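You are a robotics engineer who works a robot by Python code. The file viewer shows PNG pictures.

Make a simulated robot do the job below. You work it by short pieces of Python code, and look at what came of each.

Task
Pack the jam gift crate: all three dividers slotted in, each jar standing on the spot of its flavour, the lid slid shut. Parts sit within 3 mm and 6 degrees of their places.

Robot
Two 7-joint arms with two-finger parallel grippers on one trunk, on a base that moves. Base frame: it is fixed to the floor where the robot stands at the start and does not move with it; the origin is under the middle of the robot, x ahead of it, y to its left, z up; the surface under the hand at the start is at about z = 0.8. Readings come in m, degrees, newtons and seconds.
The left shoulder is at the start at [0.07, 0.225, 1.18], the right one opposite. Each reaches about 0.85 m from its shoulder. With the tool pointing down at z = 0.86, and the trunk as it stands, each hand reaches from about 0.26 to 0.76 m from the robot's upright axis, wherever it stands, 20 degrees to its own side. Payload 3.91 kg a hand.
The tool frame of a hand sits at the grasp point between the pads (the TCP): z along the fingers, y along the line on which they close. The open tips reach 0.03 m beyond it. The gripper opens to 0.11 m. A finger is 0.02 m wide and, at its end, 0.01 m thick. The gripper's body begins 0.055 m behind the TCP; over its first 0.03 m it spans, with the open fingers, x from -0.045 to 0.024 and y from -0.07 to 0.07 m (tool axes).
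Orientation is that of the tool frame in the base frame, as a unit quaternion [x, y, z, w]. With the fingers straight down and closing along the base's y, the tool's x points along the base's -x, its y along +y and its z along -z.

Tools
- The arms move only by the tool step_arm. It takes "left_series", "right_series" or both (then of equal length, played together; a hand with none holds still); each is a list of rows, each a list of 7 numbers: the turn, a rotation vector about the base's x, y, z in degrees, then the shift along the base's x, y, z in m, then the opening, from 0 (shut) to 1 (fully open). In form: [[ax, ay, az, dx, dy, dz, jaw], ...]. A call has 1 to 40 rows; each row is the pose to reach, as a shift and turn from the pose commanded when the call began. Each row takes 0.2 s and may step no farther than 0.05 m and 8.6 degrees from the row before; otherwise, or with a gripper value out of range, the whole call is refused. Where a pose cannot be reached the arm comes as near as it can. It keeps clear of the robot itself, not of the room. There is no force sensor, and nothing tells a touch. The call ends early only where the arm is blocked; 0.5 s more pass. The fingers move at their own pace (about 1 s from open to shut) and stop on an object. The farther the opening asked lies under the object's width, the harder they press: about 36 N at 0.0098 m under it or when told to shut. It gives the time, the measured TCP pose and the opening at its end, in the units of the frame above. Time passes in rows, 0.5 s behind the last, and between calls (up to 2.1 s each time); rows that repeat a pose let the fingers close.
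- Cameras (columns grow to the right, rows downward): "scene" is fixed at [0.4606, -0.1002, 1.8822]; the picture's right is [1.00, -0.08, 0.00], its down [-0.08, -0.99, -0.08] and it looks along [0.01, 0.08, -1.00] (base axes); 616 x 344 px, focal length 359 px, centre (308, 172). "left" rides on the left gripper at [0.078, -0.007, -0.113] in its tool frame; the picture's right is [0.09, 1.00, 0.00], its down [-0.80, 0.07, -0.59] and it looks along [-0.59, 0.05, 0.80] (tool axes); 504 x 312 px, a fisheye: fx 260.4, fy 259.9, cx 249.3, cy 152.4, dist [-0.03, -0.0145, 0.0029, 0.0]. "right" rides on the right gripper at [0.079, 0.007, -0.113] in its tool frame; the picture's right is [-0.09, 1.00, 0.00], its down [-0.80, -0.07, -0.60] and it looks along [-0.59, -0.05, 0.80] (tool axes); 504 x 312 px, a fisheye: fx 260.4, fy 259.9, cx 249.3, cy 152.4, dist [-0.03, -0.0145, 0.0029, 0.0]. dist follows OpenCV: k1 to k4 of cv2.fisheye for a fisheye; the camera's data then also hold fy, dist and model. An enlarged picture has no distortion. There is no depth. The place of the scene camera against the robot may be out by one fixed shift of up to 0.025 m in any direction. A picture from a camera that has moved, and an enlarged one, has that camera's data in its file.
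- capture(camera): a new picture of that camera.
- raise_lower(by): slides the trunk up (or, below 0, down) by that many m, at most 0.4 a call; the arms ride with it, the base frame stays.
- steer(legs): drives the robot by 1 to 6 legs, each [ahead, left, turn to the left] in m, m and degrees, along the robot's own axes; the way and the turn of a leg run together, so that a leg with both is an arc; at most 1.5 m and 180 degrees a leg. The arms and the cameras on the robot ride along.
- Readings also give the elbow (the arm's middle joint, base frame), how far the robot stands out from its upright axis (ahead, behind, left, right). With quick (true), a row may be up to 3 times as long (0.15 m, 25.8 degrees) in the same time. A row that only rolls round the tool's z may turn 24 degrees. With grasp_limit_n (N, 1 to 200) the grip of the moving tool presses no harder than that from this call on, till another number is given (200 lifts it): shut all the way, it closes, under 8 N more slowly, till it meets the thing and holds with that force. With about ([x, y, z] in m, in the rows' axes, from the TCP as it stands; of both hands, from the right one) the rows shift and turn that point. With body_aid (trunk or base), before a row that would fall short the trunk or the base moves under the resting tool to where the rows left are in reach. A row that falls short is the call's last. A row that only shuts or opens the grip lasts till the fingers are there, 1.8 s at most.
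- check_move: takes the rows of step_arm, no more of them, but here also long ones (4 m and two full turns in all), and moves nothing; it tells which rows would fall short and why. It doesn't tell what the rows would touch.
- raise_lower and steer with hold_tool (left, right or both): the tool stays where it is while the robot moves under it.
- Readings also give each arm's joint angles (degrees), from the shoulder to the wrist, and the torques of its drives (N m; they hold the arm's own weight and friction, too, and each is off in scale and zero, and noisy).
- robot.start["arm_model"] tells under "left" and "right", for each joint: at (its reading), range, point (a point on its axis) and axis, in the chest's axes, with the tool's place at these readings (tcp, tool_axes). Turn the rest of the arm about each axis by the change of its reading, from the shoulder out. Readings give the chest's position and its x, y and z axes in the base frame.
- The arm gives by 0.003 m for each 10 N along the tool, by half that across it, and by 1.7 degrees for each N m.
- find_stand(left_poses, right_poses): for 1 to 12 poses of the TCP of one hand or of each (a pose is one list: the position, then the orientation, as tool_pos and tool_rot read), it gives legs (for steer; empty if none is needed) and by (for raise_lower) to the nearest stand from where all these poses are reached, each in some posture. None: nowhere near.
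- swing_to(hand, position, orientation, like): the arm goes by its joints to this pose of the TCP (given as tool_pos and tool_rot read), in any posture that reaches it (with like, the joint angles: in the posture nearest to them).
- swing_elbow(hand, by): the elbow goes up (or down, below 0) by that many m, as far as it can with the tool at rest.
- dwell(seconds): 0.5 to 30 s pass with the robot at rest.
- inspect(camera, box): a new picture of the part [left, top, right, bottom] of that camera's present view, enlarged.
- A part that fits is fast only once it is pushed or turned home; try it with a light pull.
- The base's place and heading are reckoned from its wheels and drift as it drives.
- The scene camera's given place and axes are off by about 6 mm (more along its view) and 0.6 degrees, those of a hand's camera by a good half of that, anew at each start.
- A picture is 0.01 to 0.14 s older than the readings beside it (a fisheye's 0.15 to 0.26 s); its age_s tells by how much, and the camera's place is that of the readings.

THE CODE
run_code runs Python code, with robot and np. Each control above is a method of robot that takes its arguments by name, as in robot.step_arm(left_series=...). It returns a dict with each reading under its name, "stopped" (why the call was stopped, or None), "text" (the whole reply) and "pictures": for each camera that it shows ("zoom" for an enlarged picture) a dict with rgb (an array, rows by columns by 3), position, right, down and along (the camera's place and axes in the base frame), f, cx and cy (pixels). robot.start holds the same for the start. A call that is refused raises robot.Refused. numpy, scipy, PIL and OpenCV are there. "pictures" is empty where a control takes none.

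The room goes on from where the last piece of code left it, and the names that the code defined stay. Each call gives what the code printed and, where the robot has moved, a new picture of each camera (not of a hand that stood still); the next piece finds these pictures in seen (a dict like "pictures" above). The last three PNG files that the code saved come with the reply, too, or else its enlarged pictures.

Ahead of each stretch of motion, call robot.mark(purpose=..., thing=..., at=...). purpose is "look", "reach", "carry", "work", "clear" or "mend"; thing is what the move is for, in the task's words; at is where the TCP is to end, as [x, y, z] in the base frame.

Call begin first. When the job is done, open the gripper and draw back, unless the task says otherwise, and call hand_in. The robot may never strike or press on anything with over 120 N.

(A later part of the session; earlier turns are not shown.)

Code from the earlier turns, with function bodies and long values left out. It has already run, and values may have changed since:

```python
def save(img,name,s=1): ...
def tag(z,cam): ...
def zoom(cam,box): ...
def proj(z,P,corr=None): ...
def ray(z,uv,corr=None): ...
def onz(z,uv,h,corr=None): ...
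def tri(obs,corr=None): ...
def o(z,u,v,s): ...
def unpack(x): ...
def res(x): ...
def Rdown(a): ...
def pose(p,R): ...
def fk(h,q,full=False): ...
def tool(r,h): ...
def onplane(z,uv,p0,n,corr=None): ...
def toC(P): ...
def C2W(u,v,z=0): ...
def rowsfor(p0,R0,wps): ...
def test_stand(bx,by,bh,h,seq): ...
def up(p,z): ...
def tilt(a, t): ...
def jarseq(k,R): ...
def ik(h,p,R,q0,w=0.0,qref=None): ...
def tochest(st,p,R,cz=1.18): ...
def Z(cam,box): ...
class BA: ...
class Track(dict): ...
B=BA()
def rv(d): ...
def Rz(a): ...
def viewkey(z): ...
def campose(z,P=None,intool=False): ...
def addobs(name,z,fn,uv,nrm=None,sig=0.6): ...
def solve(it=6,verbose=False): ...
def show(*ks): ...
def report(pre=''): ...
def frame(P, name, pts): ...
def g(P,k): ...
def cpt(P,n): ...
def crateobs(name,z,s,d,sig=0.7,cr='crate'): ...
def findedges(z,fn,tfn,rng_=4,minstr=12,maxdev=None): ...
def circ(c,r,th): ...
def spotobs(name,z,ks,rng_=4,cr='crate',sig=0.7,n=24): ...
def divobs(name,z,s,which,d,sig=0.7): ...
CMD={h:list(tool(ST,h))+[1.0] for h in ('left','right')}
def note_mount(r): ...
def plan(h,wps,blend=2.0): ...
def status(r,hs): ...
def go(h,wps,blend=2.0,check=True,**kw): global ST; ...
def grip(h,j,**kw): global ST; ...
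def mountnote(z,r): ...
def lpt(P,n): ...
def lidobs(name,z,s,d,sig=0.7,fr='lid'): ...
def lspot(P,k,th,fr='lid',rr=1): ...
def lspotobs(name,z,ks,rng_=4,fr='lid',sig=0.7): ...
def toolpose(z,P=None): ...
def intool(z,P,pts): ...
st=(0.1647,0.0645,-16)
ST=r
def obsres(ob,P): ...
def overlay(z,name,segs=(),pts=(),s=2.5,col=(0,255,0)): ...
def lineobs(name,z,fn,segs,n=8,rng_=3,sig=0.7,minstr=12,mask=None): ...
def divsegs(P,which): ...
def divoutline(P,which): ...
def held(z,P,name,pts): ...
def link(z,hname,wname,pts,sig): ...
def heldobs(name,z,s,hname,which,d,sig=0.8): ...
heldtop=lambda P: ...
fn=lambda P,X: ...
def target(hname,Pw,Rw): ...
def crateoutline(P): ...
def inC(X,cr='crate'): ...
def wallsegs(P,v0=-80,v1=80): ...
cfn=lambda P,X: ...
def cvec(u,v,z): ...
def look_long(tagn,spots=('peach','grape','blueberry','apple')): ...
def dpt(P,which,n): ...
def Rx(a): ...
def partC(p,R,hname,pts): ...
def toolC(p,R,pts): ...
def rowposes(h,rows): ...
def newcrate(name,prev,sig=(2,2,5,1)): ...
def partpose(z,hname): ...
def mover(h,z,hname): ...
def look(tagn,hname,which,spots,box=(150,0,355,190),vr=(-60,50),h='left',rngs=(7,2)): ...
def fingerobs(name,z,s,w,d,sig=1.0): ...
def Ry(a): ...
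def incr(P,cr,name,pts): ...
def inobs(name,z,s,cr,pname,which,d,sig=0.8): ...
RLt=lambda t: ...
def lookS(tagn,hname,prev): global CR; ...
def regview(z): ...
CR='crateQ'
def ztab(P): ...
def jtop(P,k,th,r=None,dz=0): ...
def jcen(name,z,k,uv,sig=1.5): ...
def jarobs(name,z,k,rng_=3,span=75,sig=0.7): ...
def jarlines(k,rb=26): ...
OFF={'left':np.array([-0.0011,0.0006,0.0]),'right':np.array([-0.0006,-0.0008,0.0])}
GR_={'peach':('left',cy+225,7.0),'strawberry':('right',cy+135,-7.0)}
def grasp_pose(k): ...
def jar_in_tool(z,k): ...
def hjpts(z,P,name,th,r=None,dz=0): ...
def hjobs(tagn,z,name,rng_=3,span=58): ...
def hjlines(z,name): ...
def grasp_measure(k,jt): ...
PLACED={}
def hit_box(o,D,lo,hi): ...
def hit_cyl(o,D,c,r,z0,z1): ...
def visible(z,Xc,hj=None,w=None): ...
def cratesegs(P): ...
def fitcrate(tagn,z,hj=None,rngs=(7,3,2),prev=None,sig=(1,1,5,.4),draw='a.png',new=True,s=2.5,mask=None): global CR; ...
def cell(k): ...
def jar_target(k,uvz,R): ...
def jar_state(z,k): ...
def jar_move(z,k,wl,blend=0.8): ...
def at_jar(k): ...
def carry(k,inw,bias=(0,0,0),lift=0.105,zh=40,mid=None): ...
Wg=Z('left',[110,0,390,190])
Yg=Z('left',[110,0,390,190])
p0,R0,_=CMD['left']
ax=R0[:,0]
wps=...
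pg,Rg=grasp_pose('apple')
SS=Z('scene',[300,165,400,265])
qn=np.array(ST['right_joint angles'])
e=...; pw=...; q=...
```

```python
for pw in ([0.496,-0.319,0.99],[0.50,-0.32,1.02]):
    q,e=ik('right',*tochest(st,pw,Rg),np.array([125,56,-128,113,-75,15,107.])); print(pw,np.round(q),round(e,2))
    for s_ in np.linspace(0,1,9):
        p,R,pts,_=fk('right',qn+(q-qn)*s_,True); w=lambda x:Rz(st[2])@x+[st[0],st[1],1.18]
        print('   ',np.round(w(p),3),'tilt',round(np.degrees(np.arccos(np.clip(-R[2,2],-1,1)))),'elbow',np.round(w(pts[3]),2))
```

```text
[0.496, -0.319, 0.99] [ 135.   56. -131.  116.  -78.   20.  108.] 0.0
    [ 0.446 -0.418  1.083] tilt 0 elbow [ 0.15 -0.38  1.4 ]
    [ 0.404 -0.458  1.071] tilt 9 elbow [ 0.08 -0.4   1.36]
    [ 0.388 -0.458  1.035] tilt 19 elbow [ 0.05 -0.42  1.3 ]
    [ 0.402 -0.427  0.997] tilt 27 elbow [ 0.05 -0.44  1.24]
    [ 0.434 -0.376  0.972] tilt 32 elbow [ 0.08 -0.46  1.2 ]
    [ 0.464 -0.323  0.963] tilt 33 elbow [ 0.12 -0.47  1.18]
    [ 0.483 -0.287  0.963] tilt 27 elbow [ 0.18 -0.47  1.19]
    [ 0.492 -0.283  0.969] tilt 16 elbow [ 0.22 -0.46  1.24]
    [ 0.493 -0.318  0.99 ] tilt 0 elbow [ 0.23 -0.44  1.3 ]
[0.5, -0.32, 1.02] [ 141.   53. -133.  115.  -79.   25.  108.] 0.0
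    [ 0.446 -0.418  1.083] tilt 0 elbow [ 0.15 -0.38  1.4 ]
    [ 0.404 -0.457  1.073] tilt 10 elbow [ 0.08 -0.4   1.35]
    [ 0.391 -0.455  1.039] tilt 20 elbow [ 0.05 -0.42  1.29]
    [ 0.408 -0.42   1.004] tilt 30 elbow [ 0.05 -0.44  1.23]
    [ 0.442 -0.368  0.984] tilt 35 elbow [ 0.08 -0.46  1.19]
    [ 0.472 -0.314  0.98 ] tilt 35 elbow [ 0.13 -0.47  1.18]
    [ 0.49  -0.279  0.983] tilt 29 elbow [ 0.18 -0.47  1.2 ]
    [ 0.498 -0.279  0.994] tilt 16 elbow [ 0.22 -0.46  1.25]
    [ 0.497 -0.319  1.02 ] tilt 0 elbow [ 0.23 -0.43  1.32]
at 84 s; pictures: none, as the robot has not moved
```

```python
pw=[0.496,-0.319,0.99]
q,e=ik('right',*tochest(st,pw,Rg),np.array([125,56,-128,113,-75,15,107.]))
robot.mark(purpose='reach',thing='apple butter jar',at=[float(v) for v in pg])
r=robot.swing_to(hand='right',position=pw,orientation=pose(pw,Rg)[3:],like=[float(v) for v in q]); ST=r
CMD['right']=[np.array(pw),Rg,1.0]; status(r,['right'])
def placedobs(name,z,k,rngs=(4,2),span=100):
    B.add('P'+k,cell(k),1.5); cr=CR
    _,p=campose(z); d=cell(k)-inC(p,CR)[:2]; a0=np.arctan2(d[1],d[0]); th=a0+np.radians(np.linspace(-span,span,20))
    mk=lambda th:(lambda P:frame(P,cr,circ([*P['P'+k],g(P,'hj')],g(P,'rc'),th)))
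    for rep in rngs:
        uv,nn,ok,_=findedges(z,mk(th),mk(th+.01),rep,8)
        if ok.sum()>4: addobs(name,z,mk(th[ok]),uv[ok],nn[ok],0.7)
        solve(1)
    report(name); print(k,'rel cell',np.round(B.v['P'+k]-cell(k),2))
fitcrate('SS',SS,rngs=(4,2),draw=None); placedobs('ppS',SS,'peach'); placedobs('pgS',SS,'grape')
Ra=Z('right',[190,0,480,190]); regview(Ra)
jarobs('jRa',Ra,'apple',5); solve(2)
fitcrate('Ra',Ra,new=False); show('c_right')
```

```text
right pos [ 0.4956 -0.3187  0.9899] err mm [-0.4  0.3 -0.1] rot err [0.11 0.02 0.  ] w 0.1099 q [131.5, 57.7, -126.1, 116.3, -80.9, 18.8, 108.0] tq [12.11, -4.62, 7.53, -2.81, -0.05, -0.07, 0.07]
t 89.4 stopped None chest [0.1642, 0.0633, 1.1822]
cfSS 209 rms 0.55 max 1.53
crateSS [ 572.81 -151.61  806.2   -25.35] +- [0.22 0.24 0.56 0.07]
ppS 19 rms 0.39 max 1.23
peach rel cell [ 0.04 -0.15]
pgS 20 rms 0.62 max 1.54
grape rel cell [-2.28  0.79]
cfRa 40 rms 0.39 max 1.33
crateSS [ 572.83 -151.51  806.37  -25.36] +- [0.22 0.23 0.56 0.07]
n_right_0.4192_-0.3381_1.1034 [-0.42 -0.99 -1.   -0.02  0.01 -0.01] +- [0.43 0.43 0.61 0.08 0.08 0.07]
c_right [ 2.52 -0.72 -4.03 -0.06  0.08 -0.25] +- [0.26 0.39 0.68 0.06 0.05 0.06]
at 89 s; pictures: scene, right, a.png
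```

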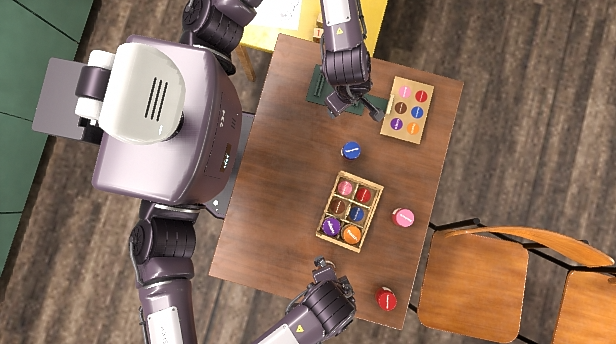

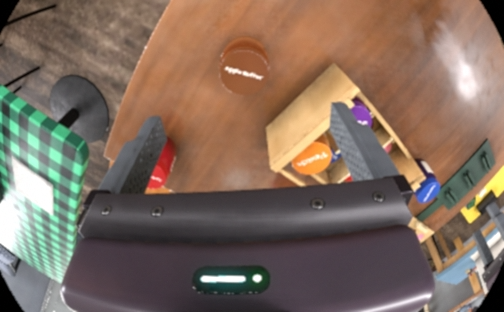

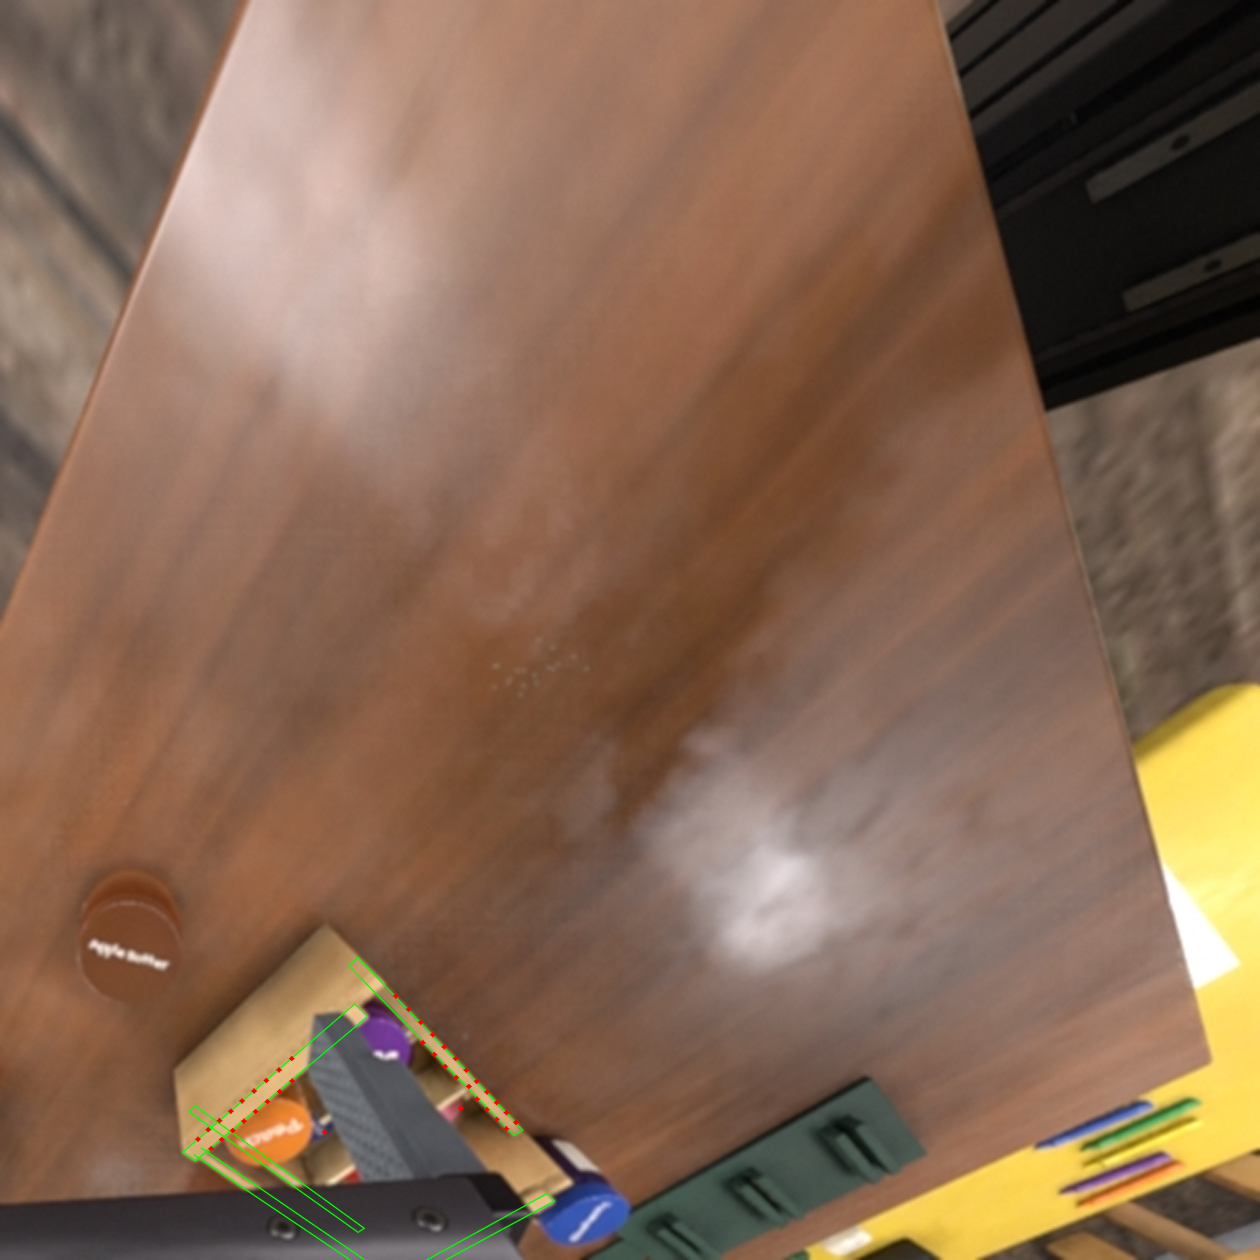

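```python
pg,Rg=grasp_pose('apple'); OFF['right']=np.array([-0.0004,-0.0003,0.0])
r=go('right',[(pg-OFF['right']+[0,0,0.03],None,0.68,0.03),(pg-OFF['right'],None,None,0.018)],blend=1.6)
Va,jt=at_jar('apple'); overlay(Va,'a.png',jarlines('apple'),s=2.5)
```

```text
6 rows
right pos [ 0.4956 -0.3179  0.8853] err mm [-1.   0.5  0.7] rot err [0.11 0.02 0.  ] w 0.0749 q [117.1, 57.1, -129.7, 114.4, -68.9, 6.4, 108.2] tq [12.96, -3.14, 7.22, -0.99, 0.05, -0.13, 0.11]
t 91.1 stopped None chest [0.1643, 0.0631, 1.1823]
jatapple 19 rms 0.57 max 1.15
jar in tool [-0.5193 -1.4749 20.9225] want 0.0 19.216716614880827
at 91 s; pictures: scene, right, a.png
```

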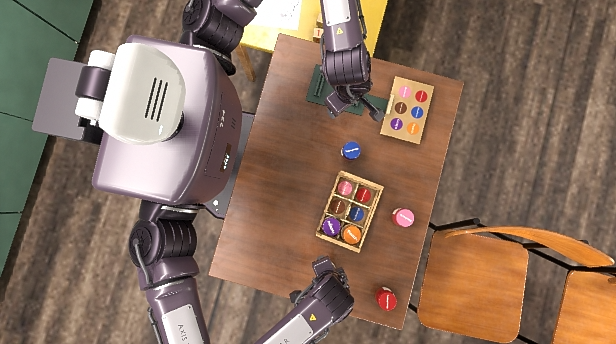

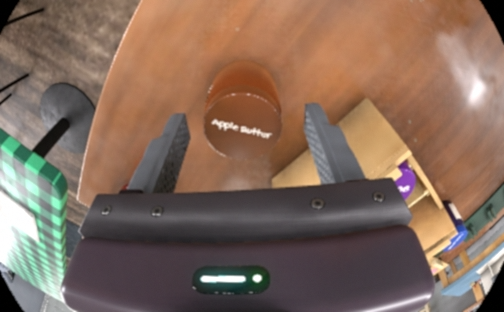

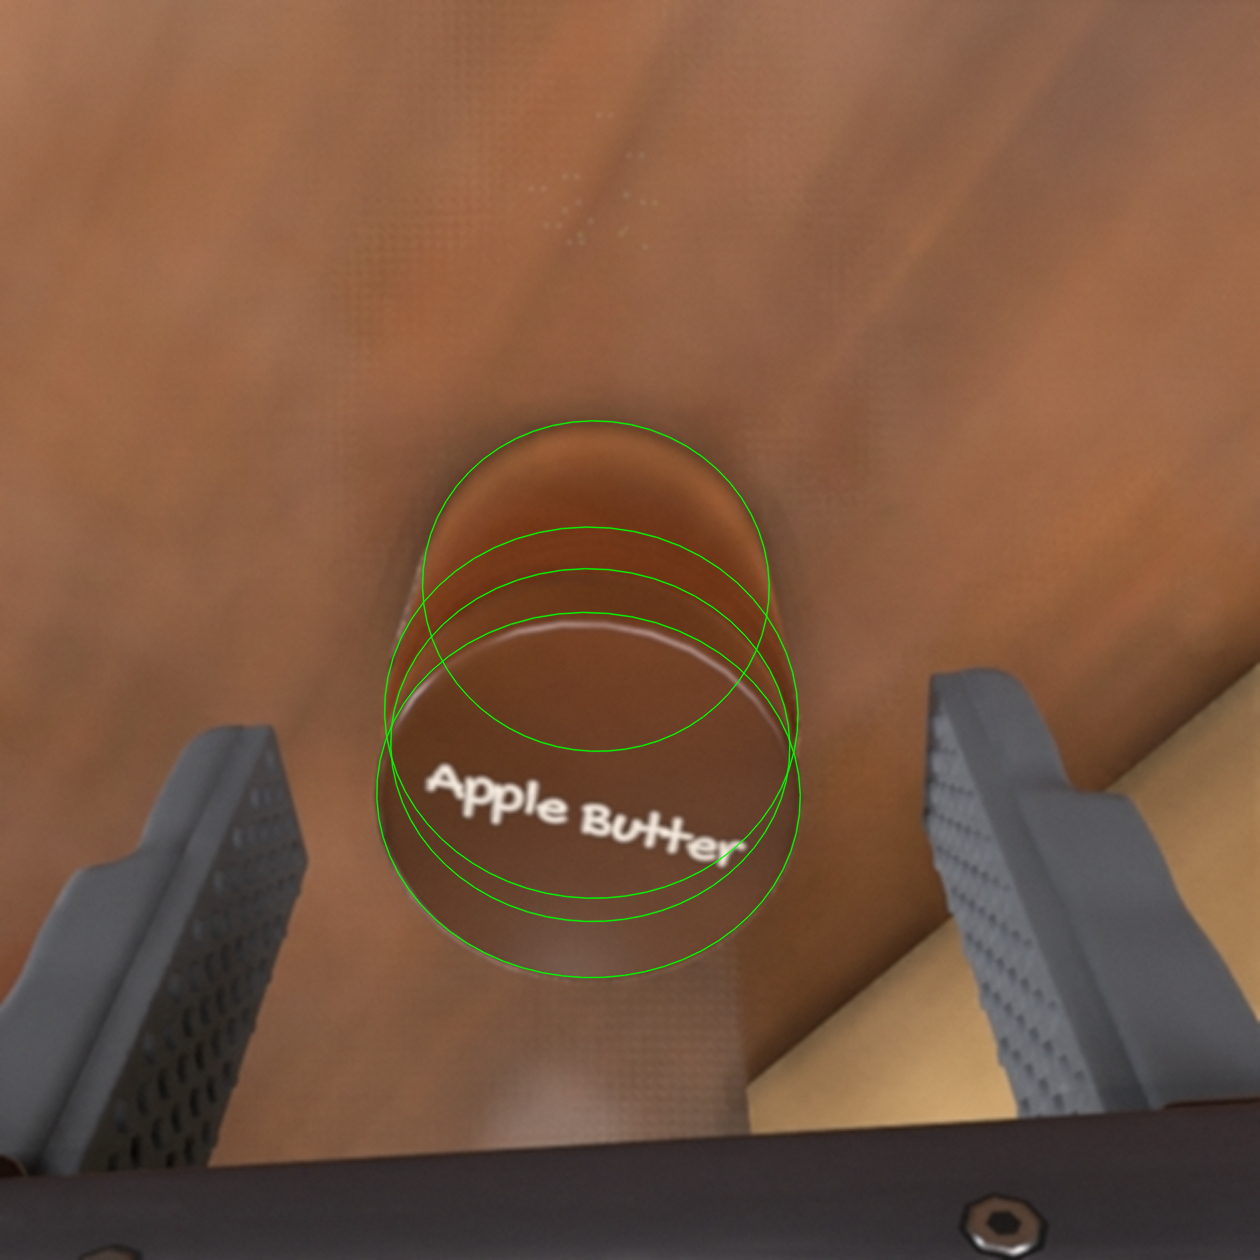

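```python
fingerobs('f7',Va,2.5,0.0749,{(1,-1):(272,726),(-1,-1):(309,862),(1,1):(931,675),(-1,1):(923,826)})
Va2=Z('right',[265,85,460,250])
crateobs('cVa',Va,2.5,dict(Rbot_fo=(747,1086)),1.2,cr=CR)
solve(2); fitcrate('Va',Va2,new=False,draw='b.png',s=2); jarobs('jatapple',Va,'apple',2,span=100); solve(2)
show('c_right','fz','fo'); report('f'); print(jar_in_tool(Va,'apple'), toolpose(Va)[0])
```

```text
numpy/_core/fromnumeric.py:3860: RuntimeWarning: Mean of empty slice.
  return _methods._mean(a, axis=axis, dtype=dtype,
numpy/_core/_methods.py:144: RuntimeWarning: invalid value encountered in scalar divide
  ret = ret.dtype.type(ret / rcount)
Traceback (most recent call last):
  File "code64", line 5, in <module>
    solve(2); fitcrate('Va',Va2,new=False,draw='b.png',s=2); jarobs('jatapple',Va,'apple',2,span=100); solve(2)
              ~~~~~~~~^^^^^^^^^^^^^^^^^^^^^^^^^^^^^^^^^^^^^
  File "code53", line 40, in fitcrate
    report('cf'+tagn); show(cr,*([viewkey(z)] if z['cam']!='scene' else []))
    ~~~~~~^^^^^^^^^^^
  File "code14", line 58, in report
    r=obsres(ob,B.v)*ob[4]; print(nm,len(r),'rms %.2f max %.2f'%(np.sqrt(np.mean(r**2)),np.abs(r).max()))
                                                                                        ~~~~~~~~~~~~~^^
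ValueError: zero-size array to reduction operation maximum which has no identity
at 91 s; pictures: 221_zoom.png
```

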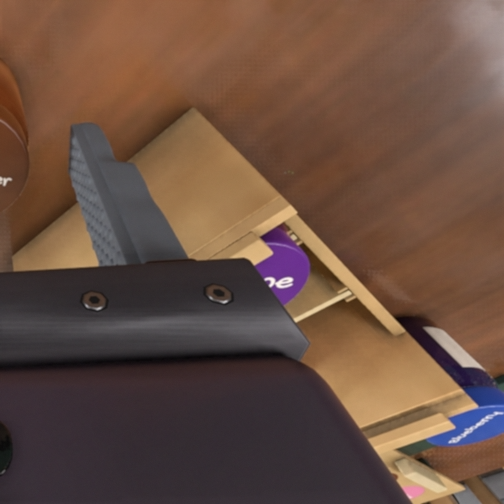

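```python
del B.obs['cfVa']
crateobs('cVa2',Va2,1,dict(Rbot_no=(194,107),Ltop_no=(478,407),Lwall_no=(406,331)),1.2,cr=CR)
solve(2); jarobs('jatapple',Va,'apple',2,span=100); solve(2)
show('c_right','fz','fo'); report('f7'); report('cVa'); jt=jar_in_tool(Va,'apple'); print(jt, toolpose(Va)[0])
```

```text
c_right [ 2.56 -0.94 -4.17 -0.07  0.02 -0.24] +- [0.19 0.37 0.56 0.06 0.05 0.05]
fz [29.36] +- [0.54]
fo [0.76] +- [0.11]
f7 8 rms 1.32 max 3.58
cVa 2 rms 1.95 max 2.49
cVa2 6 rms 1.33 max 2.95
[ 0.2022 -1.6091 20.3214] [ 0.4958 -0.3175  0.8857]
at 91 s; pictures: none, as the robot has not moved
```

```python
r=grip('right',0.0); Va3=grasp_measure('apple',jt); overlay(Va3,'c.png',hjlines(Va3,'HJapple'),s=2)
r=carry('apple',(-1.5,0.5),zh=55,lift=0.107)
if r:
    Wa=Z('right',[110,0,390,190]); fitcrate('Wa',Wa,'HJapple'); jar_state(Wa,'apple')
    z=Z('right',[170,20,330,190]); overlay(z,'b.png',hjlines(z,'HJapple'),s=2)
```

```text
right pos [ 0.4956 -0.3182  0.8853] err mm [-1.   0.2  0.7] rot err [-0.02  0.11 -0.11] w 0.0483 q [117.0, 56.9, -129.7, 114.3, -69.1, 6.3, 108.4] tq [12.24, -3.83, 6.67, -0.45, 0.26, 0.17, 0.12]
t 92.5 stopped None chest [0.1641, 0.0631, 1.1823]
HJapple [-0.32  0.13 20.69 -0.05 -0.21] +- [0.6  0.16 0.62 0.29 0.3 ]
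hjapple 24 rms 0.61 max 1.54
15 rows
right pos [ 0.545  -0.1374  0.9464] err mm [-0.1  0.6 -0.4] rot err [ 0.07  0.25 -0.11] w 0.0483 q [118.3, 26.8, -116.5, 112.9, -68.3, 18.0, 138.4] tq [15.32, -0.12, 7.63, -3.04, 0.06, -0.12, 0.12]
t 95.8 stopped None chest [0.1667, 0.0639, 1.1809]
cfWa 87 rms 0.61 max 1.73
crateWa [ 573.4  -152.15  806.47  -25.53] +- [0.34 0.59 0.52 0.08]
n_right_0.4682_-0.1560_1.0607 [ 1.75 -0.7   0.27  0.05 -0.1  -0.04] +- [0.38 0.58 0.36 0.07 0.08 0.07]
jar bottom rel cell [-1.05  2.34 56.31] top [ -1.06   2.19 120.79] 
finger back corners
 [[ -0.9 -15.1 112.3]
 [-14.4 -28.6 112.4]
 [-48.2  32.3 112.4]
 [-61.7  18.8 112.4]]
at 96 s; pictures: scene, right, c.png, a.png, b.png
```

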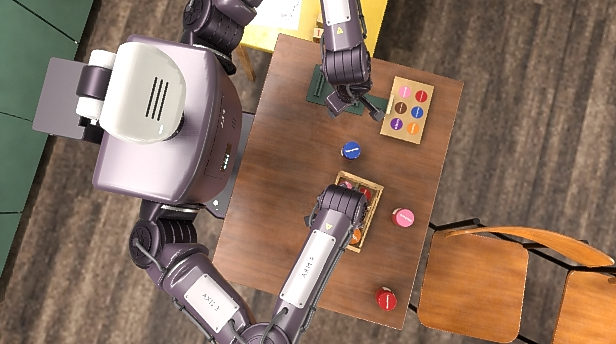

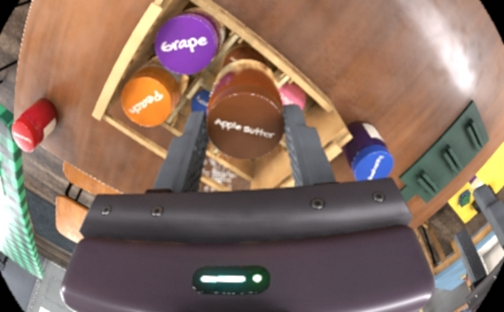

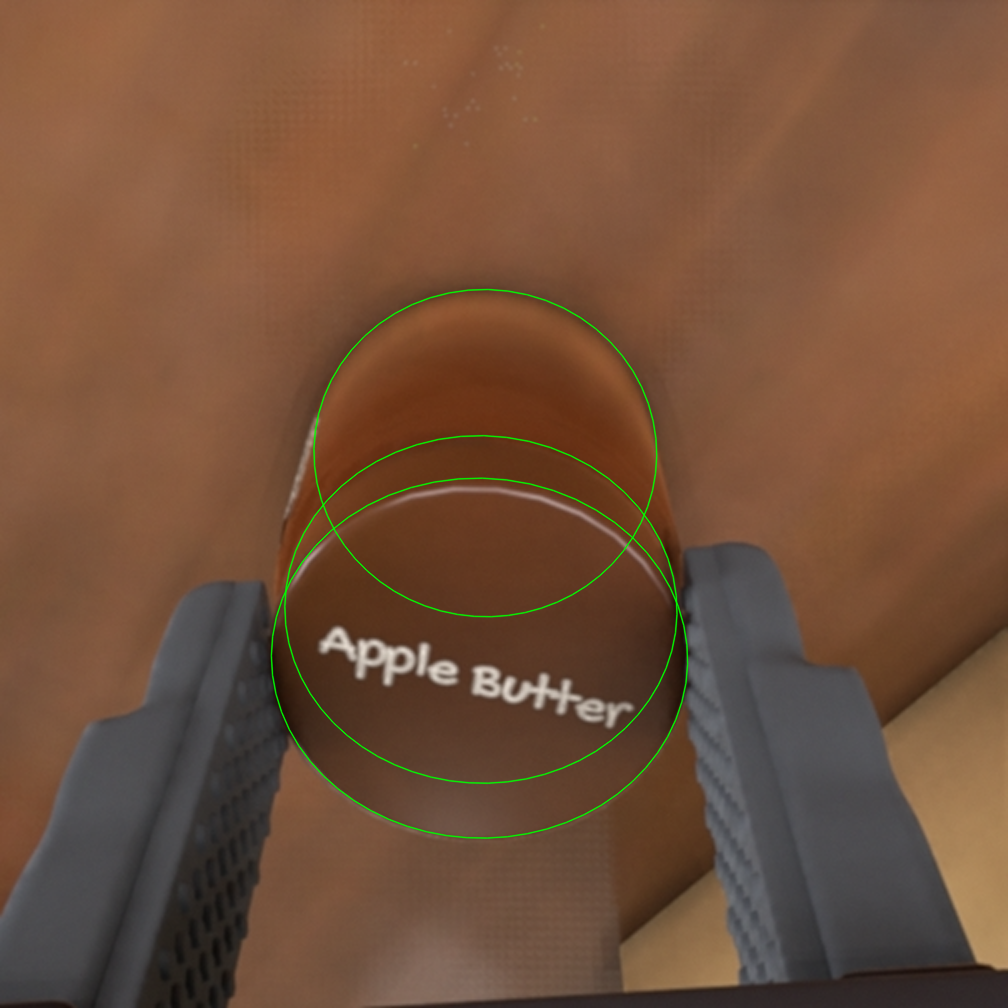

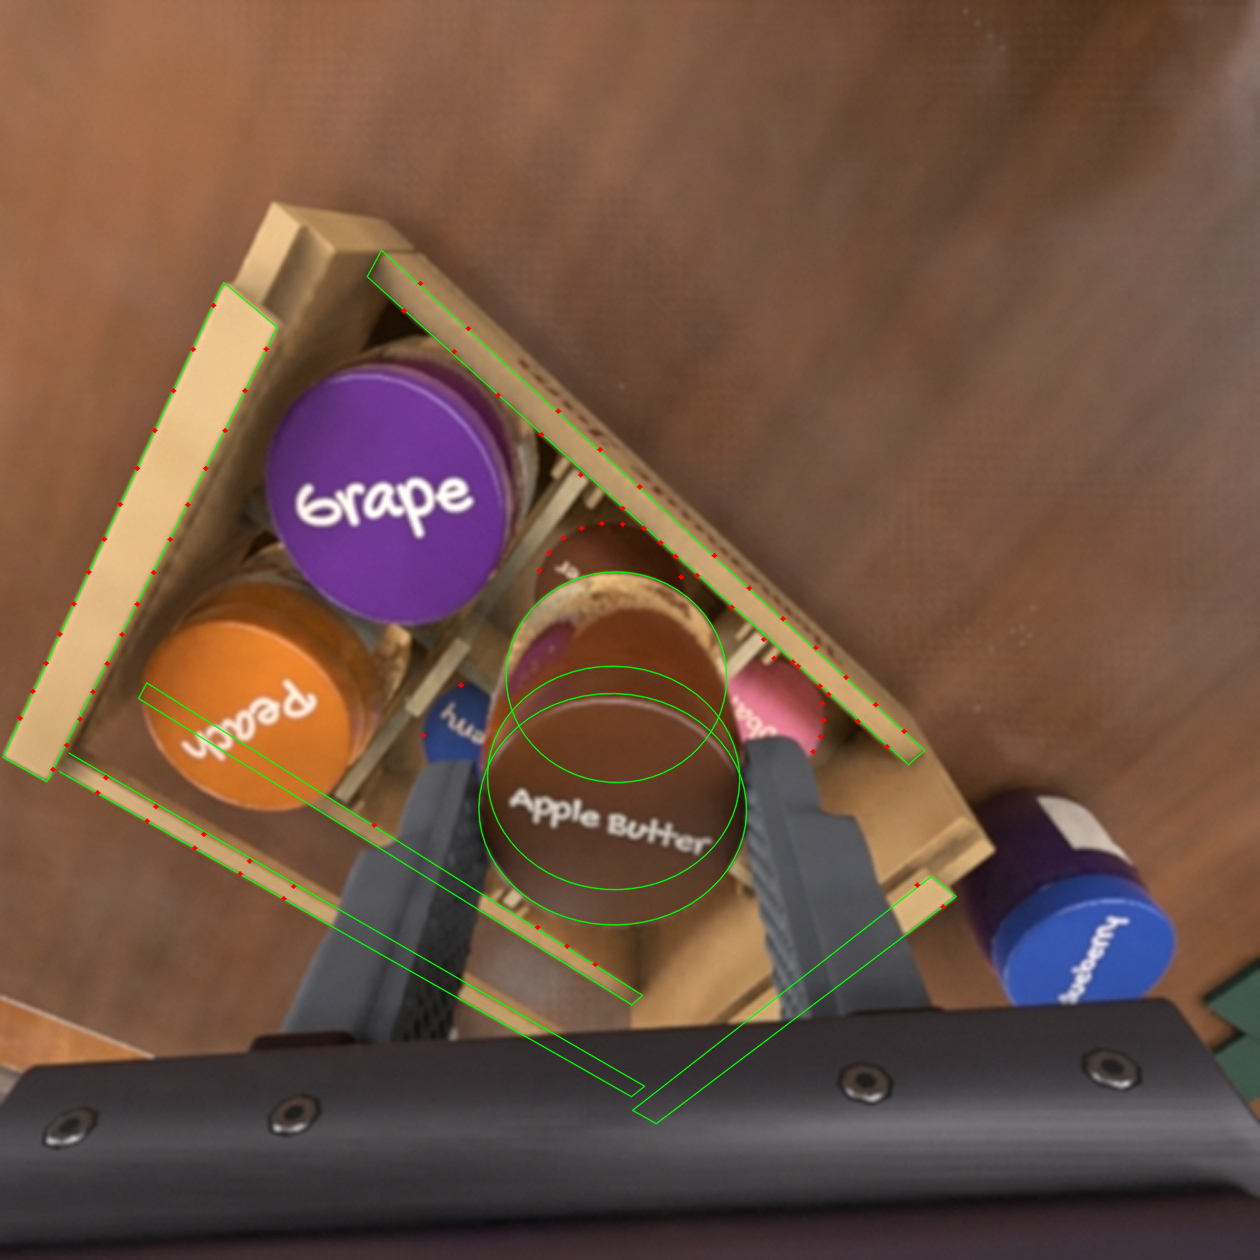

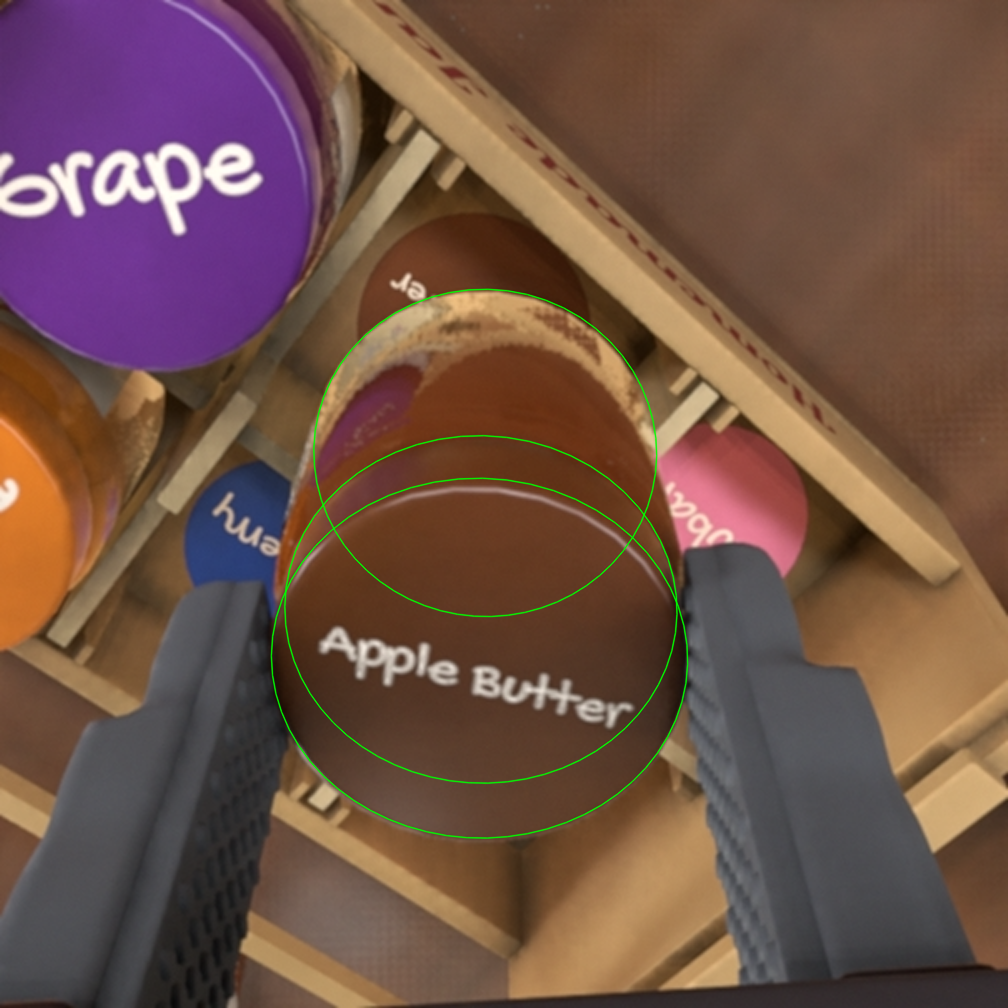

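```python
del B.obs['pgS']; placedobs('pgWa',Wa,'grape',span=80); placedobs('ppWa',Wa,'peach',span=70)
r=jar_move(Wa,'apple',[(-1.2,0.0,53,0.003,0.9),(-1.0,0,44,0.006),(-0.5,0,37,0.006)])
Xa=Z('right',[110,0,390,190]); fitcrate('Xa',Xa,'HJapple'); jar_state(Xa,'apple')
```

```text
pgWa 20 rms 0.23 max 0.60
grape rel cell [-1.52  0.41]
ppWa 20 rms 0.27 max 0.83
peach rel cell [0.91 0.01]
5 rows
right pos [ 0.544  -0.1391  0.9269] err mm [-0.6  1.3 -0.5] rot err [ 0.07  0.25 -0.11] w 0.0483 q [115.9, 26.8, -117.8, 112.7, -67.0, 15.3, 138.1] tq [15.78, -0.13, 7.5, -2.7, 0.05, -0.09, 0.09]
t 97.2 stopped None chest [0.1667, 0.064, 1.1809]
cfXa 70 rms 0.49 max 1.62
crateXa [ 573.54 -152.03  806.46  -25.55] +- [0.34 0.58 0.52 0.08]
n_right_0.4682_-0.1583_1.0408 [ 1.32 -0.75 -0.22  0.04 -0.03 -0.03] +- [0.37 0.58 0.35 0.07 0.08 0.07]
jar bottom rel cell [-0.75  0.1  36.02] top [ -0.66  -0.09 100.45] 
finger back corners
 [[ -0.5 -17.4  91.9]
 [-14.  -30.8  92. ]
 [-47.9  29.9  92.1]
 [-61.3  16.5  92.1]]
at 97 s; pictures: scene, right, a.png
```

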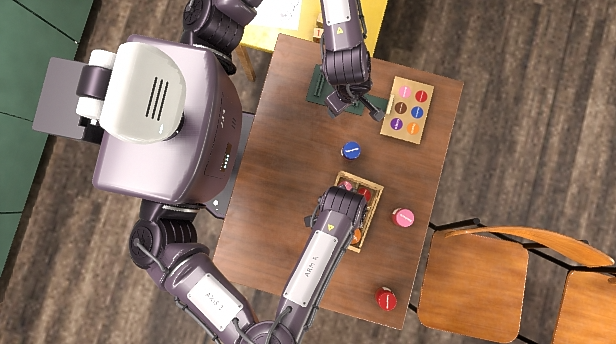

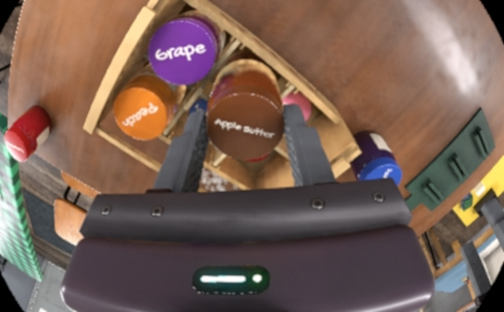

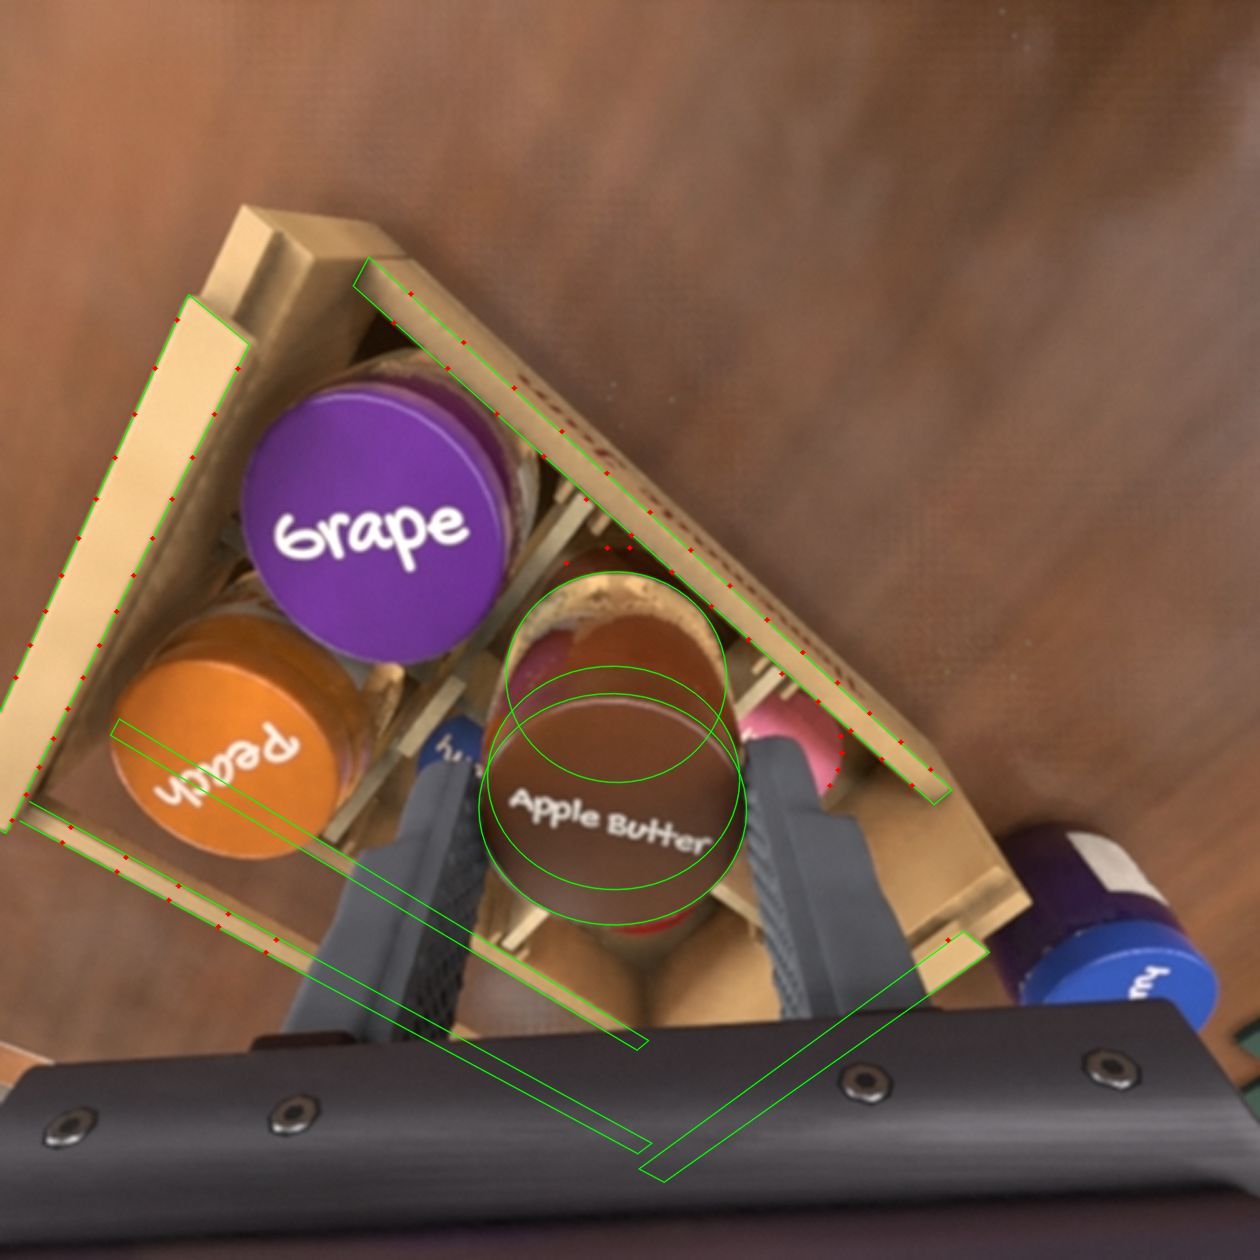

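```python
r=jar_move(Xa,'apple',[(-0.4,0,28,0.006),(-0.2,0,5,0.009),(-0.2,0,0.3,0.004)])
Ya=Z('right',[110,0,390,190]); fitcrate('Ya',Ya,'HJapple'); jar_state(Ya,'apple')
```

```text
6 rows
right pos [ 0.5458 -0.1391  0.8924] err mm [0.7 1.6 0.7] rot err [ 0.09  0.13 -0.11] w 0.0483 q [112.6, 25.5, -120.8, 111.3, -63.7, 11.6, 137.8] tq [16.7, 0.46, 7.46, -2.02, -0.04, -0.02, 0.08]
t 99.1 stopped None chest [0.166, 0.0647, 1.181]
cfYa 39 rms 0.46 max 1.26
crateYa [ 573.84 -151.42  806.47  -25.58] +- [0.34 0.58 0.52 0.08]
n_right_0.4691_-0.1582_1.0044 [ 1.2  -1.06 -0.5   0.02 -0.02 -0.01] +- [0.37 0.58 0.41 0.08 0.08 0.07]
jar bottom rel cell [ 0.55 -0.46 -0.52] top [ 0.47 -0.63 63.92] 
finger back corners
 [[  0.6 -17.9  55.5]
 [-12.8 -31.4  55.5]
 [-46.7  29.4  55.5]
 [-60.2  15.9  55.5]]
at 99 s; pictures: scene, right, a.png
```

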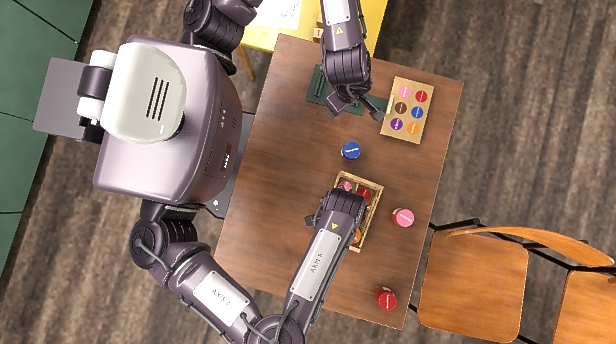

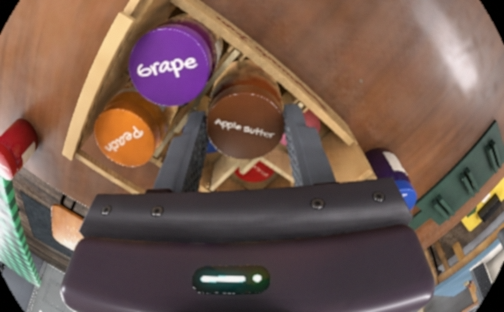

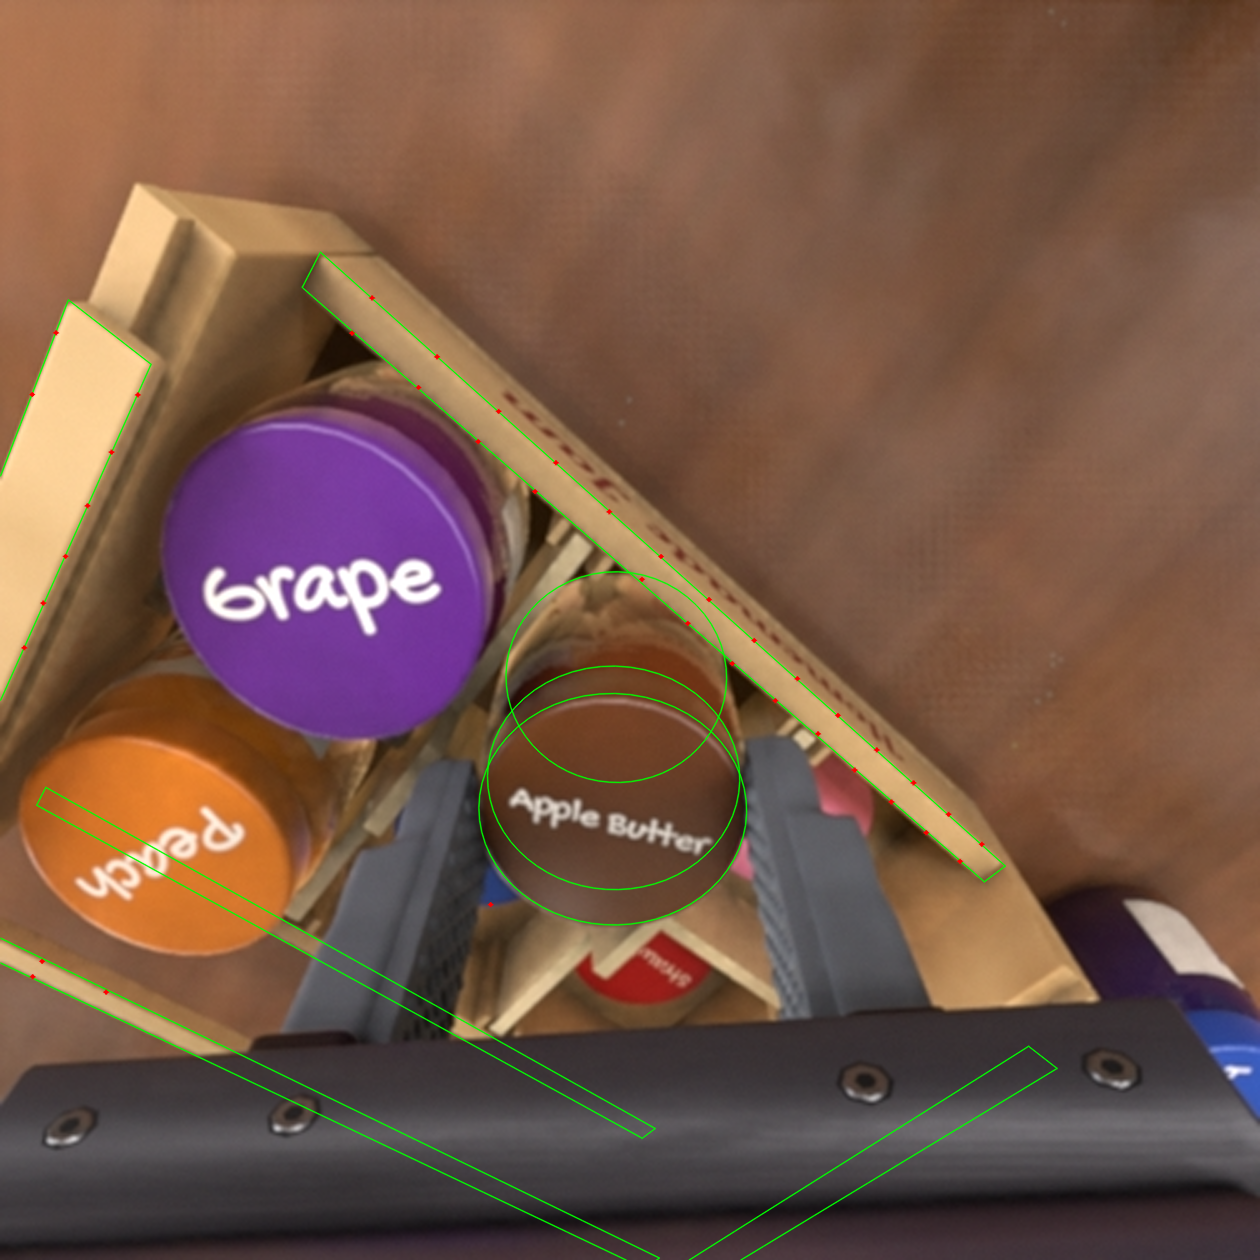

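```python
PLACED['apple']=cell('apple')+[0.5,-0.4]
robot.mark(purpose='clear',thing='apple butter jar',at=[float(v) for v in CMD['right'][0]+[0,0,0.06]])
r=grip('right',0.485)
p0,R0,_=CMD['right']
pg,Rg=grasp_pose('strawberry'); OFF['right']=np.array([-0.0003,0.0008,0.0005]); pg=pg-OFF['right']-[0.0003,0,0]
robot.mark(purpose='reach',thing='strawberry jar',at=[float(v) for v in pg])
wps=[(p0+[0,0,0.03],None,None,0.015),(p0+[0,0,0.065],None,None,0.03),(pg+[-0.006,0.012,0.068],Rg,0.68,0.045),(pg+[0,0,0.03],None,None,0.025),(pg,None,None,0.018)]
r=go('right',wps,blend=1.6)
if r:
    Vs,jt=at_jar('strawberry'); SS2=Z('scene',[300,165,400,265]); save(SS2,'b.png',2.2)
```

```text
right pos [ 0.5461 -0.1393  0.8923] err mm [1.  1.4 0.6] rot err [ 0.07  0.25 -0.11] w 0.0531 q [112.5, 25.4, -120.8, 111.1, -63.7, 11.7, 137.7] tq [15.55, -0.25, 7.04, -1.96, -0.02, -0.03, 0.07]
t 100.1 stopped None chest [0.1658, 0.0648, 1.181]
15 rows
right pos [ 0.6525 -0.4127  0.8847] err mm [ 1.5 -0.2  0.5] rot err [ 0.07  0.25 -0.11] w 0.0751 q [104.8, 33.5, -128.4, 63.1, -68.0, 24.2, 85.0] tq [20.06, -1.35, 6.0, -3.33, -0.06, -0.03, 0.08]
t 104.0 stopped None chest [0.1658, 0.0639, 1.1799]
jatstrawberry 19 rms 0.35 max 0.57
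jar in tool [-7.8953  0.7605 20.142 ] want -7.0 19.02436073198446
at 104 s; pictures: scene, right, a.png, b.png
```

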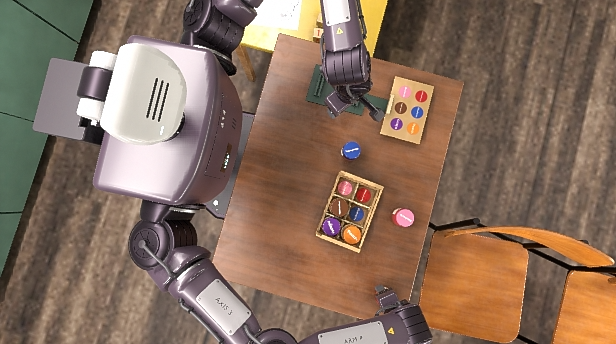

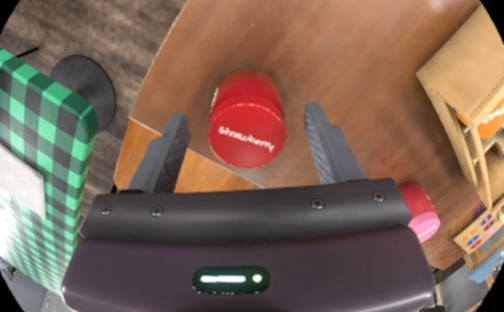

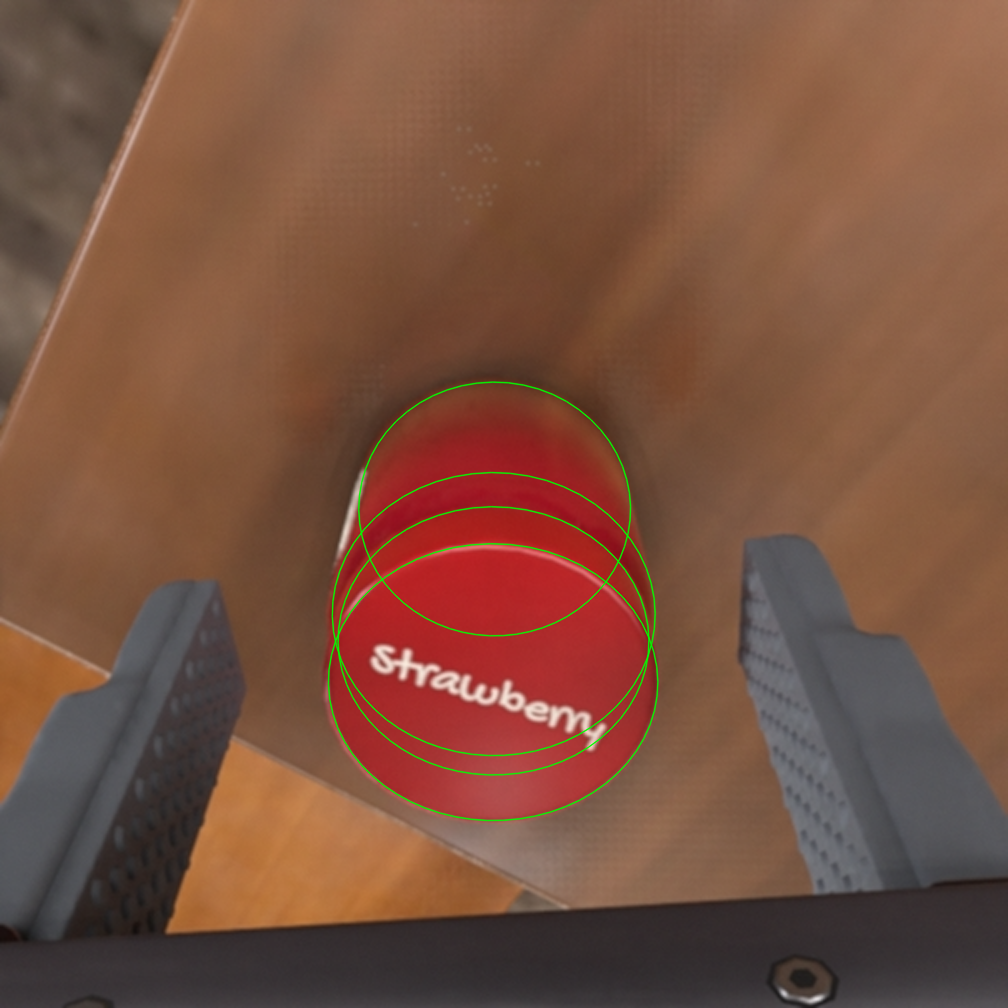

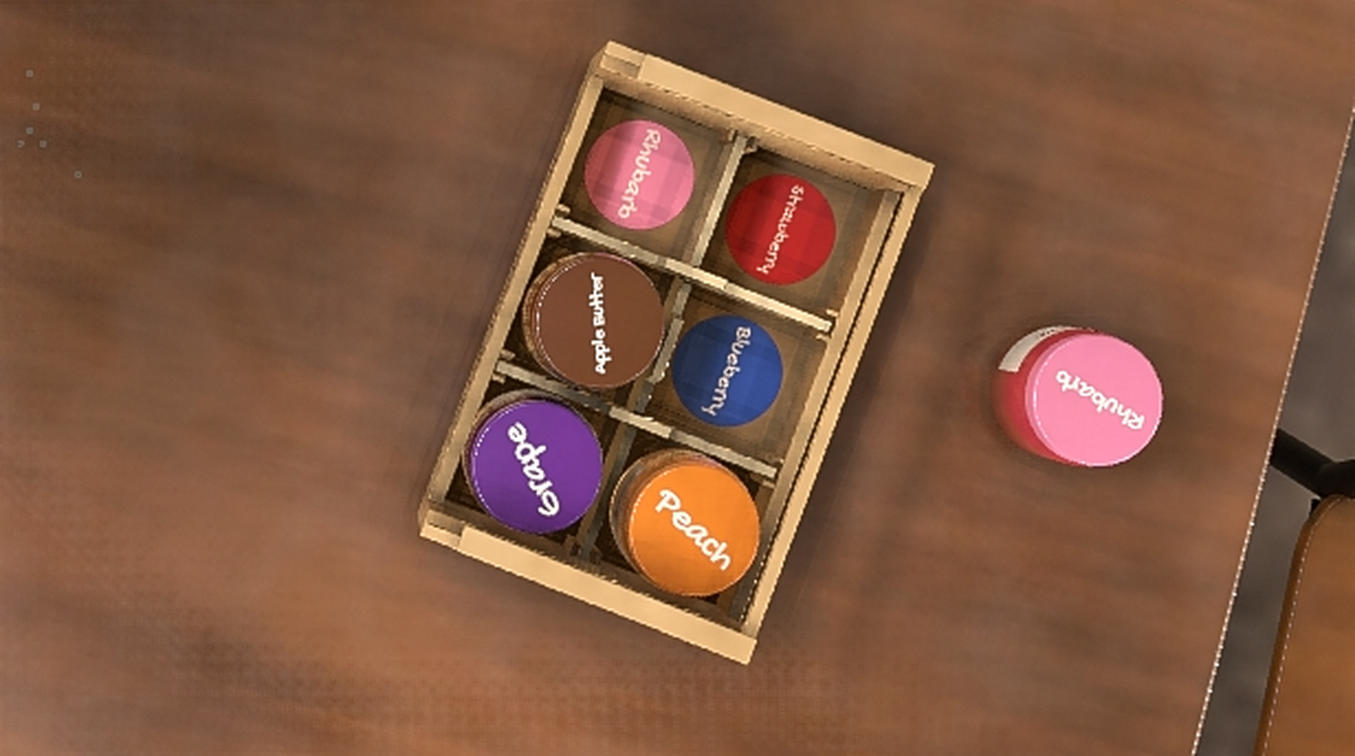

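```python
p0,R0,_=CMD['right']; d=R0@np.array([-1.0,0.5,0.5])/1000
r=robot.step_arm(right_series=[[0,0,0,*map(float,d),0.0]]*4); ST=r; CMD['right']=[p0+d,R0,0.0]; status(r,['right'])
Vs3=grasp_measure('strawberry',jt-[-1,0,0.5]); overlay(Vs3,'c.png',hjlines(Vs3,'HJstrawberry'),s=2)
```

```text
right pos [ 0.6525 -0.4123  0.8826] err mm [ 0.8 -0.6 -1.1] rot err [ 0.09  0.13 -0.11] w 0.048 q [104.7, 33.6, -128.2, 63.4, -67.9, 24.0, 85.1] tq [20.3, -1.38, 6.06, -2.95, 0.09, 0.04, 0.14]
t 105.3 stopped None chest [0.1659, 0.0637, 1.1799]
HJstrawberry [-7.45  0.04 20.04 -0.03 -0.12] +- [0.62 0.15 0.61 0.29 0.29]
hjstrawberry 24 rms 0.29 max 0.58
at 105 s; pictures: scene, right, a.png, c.png
```

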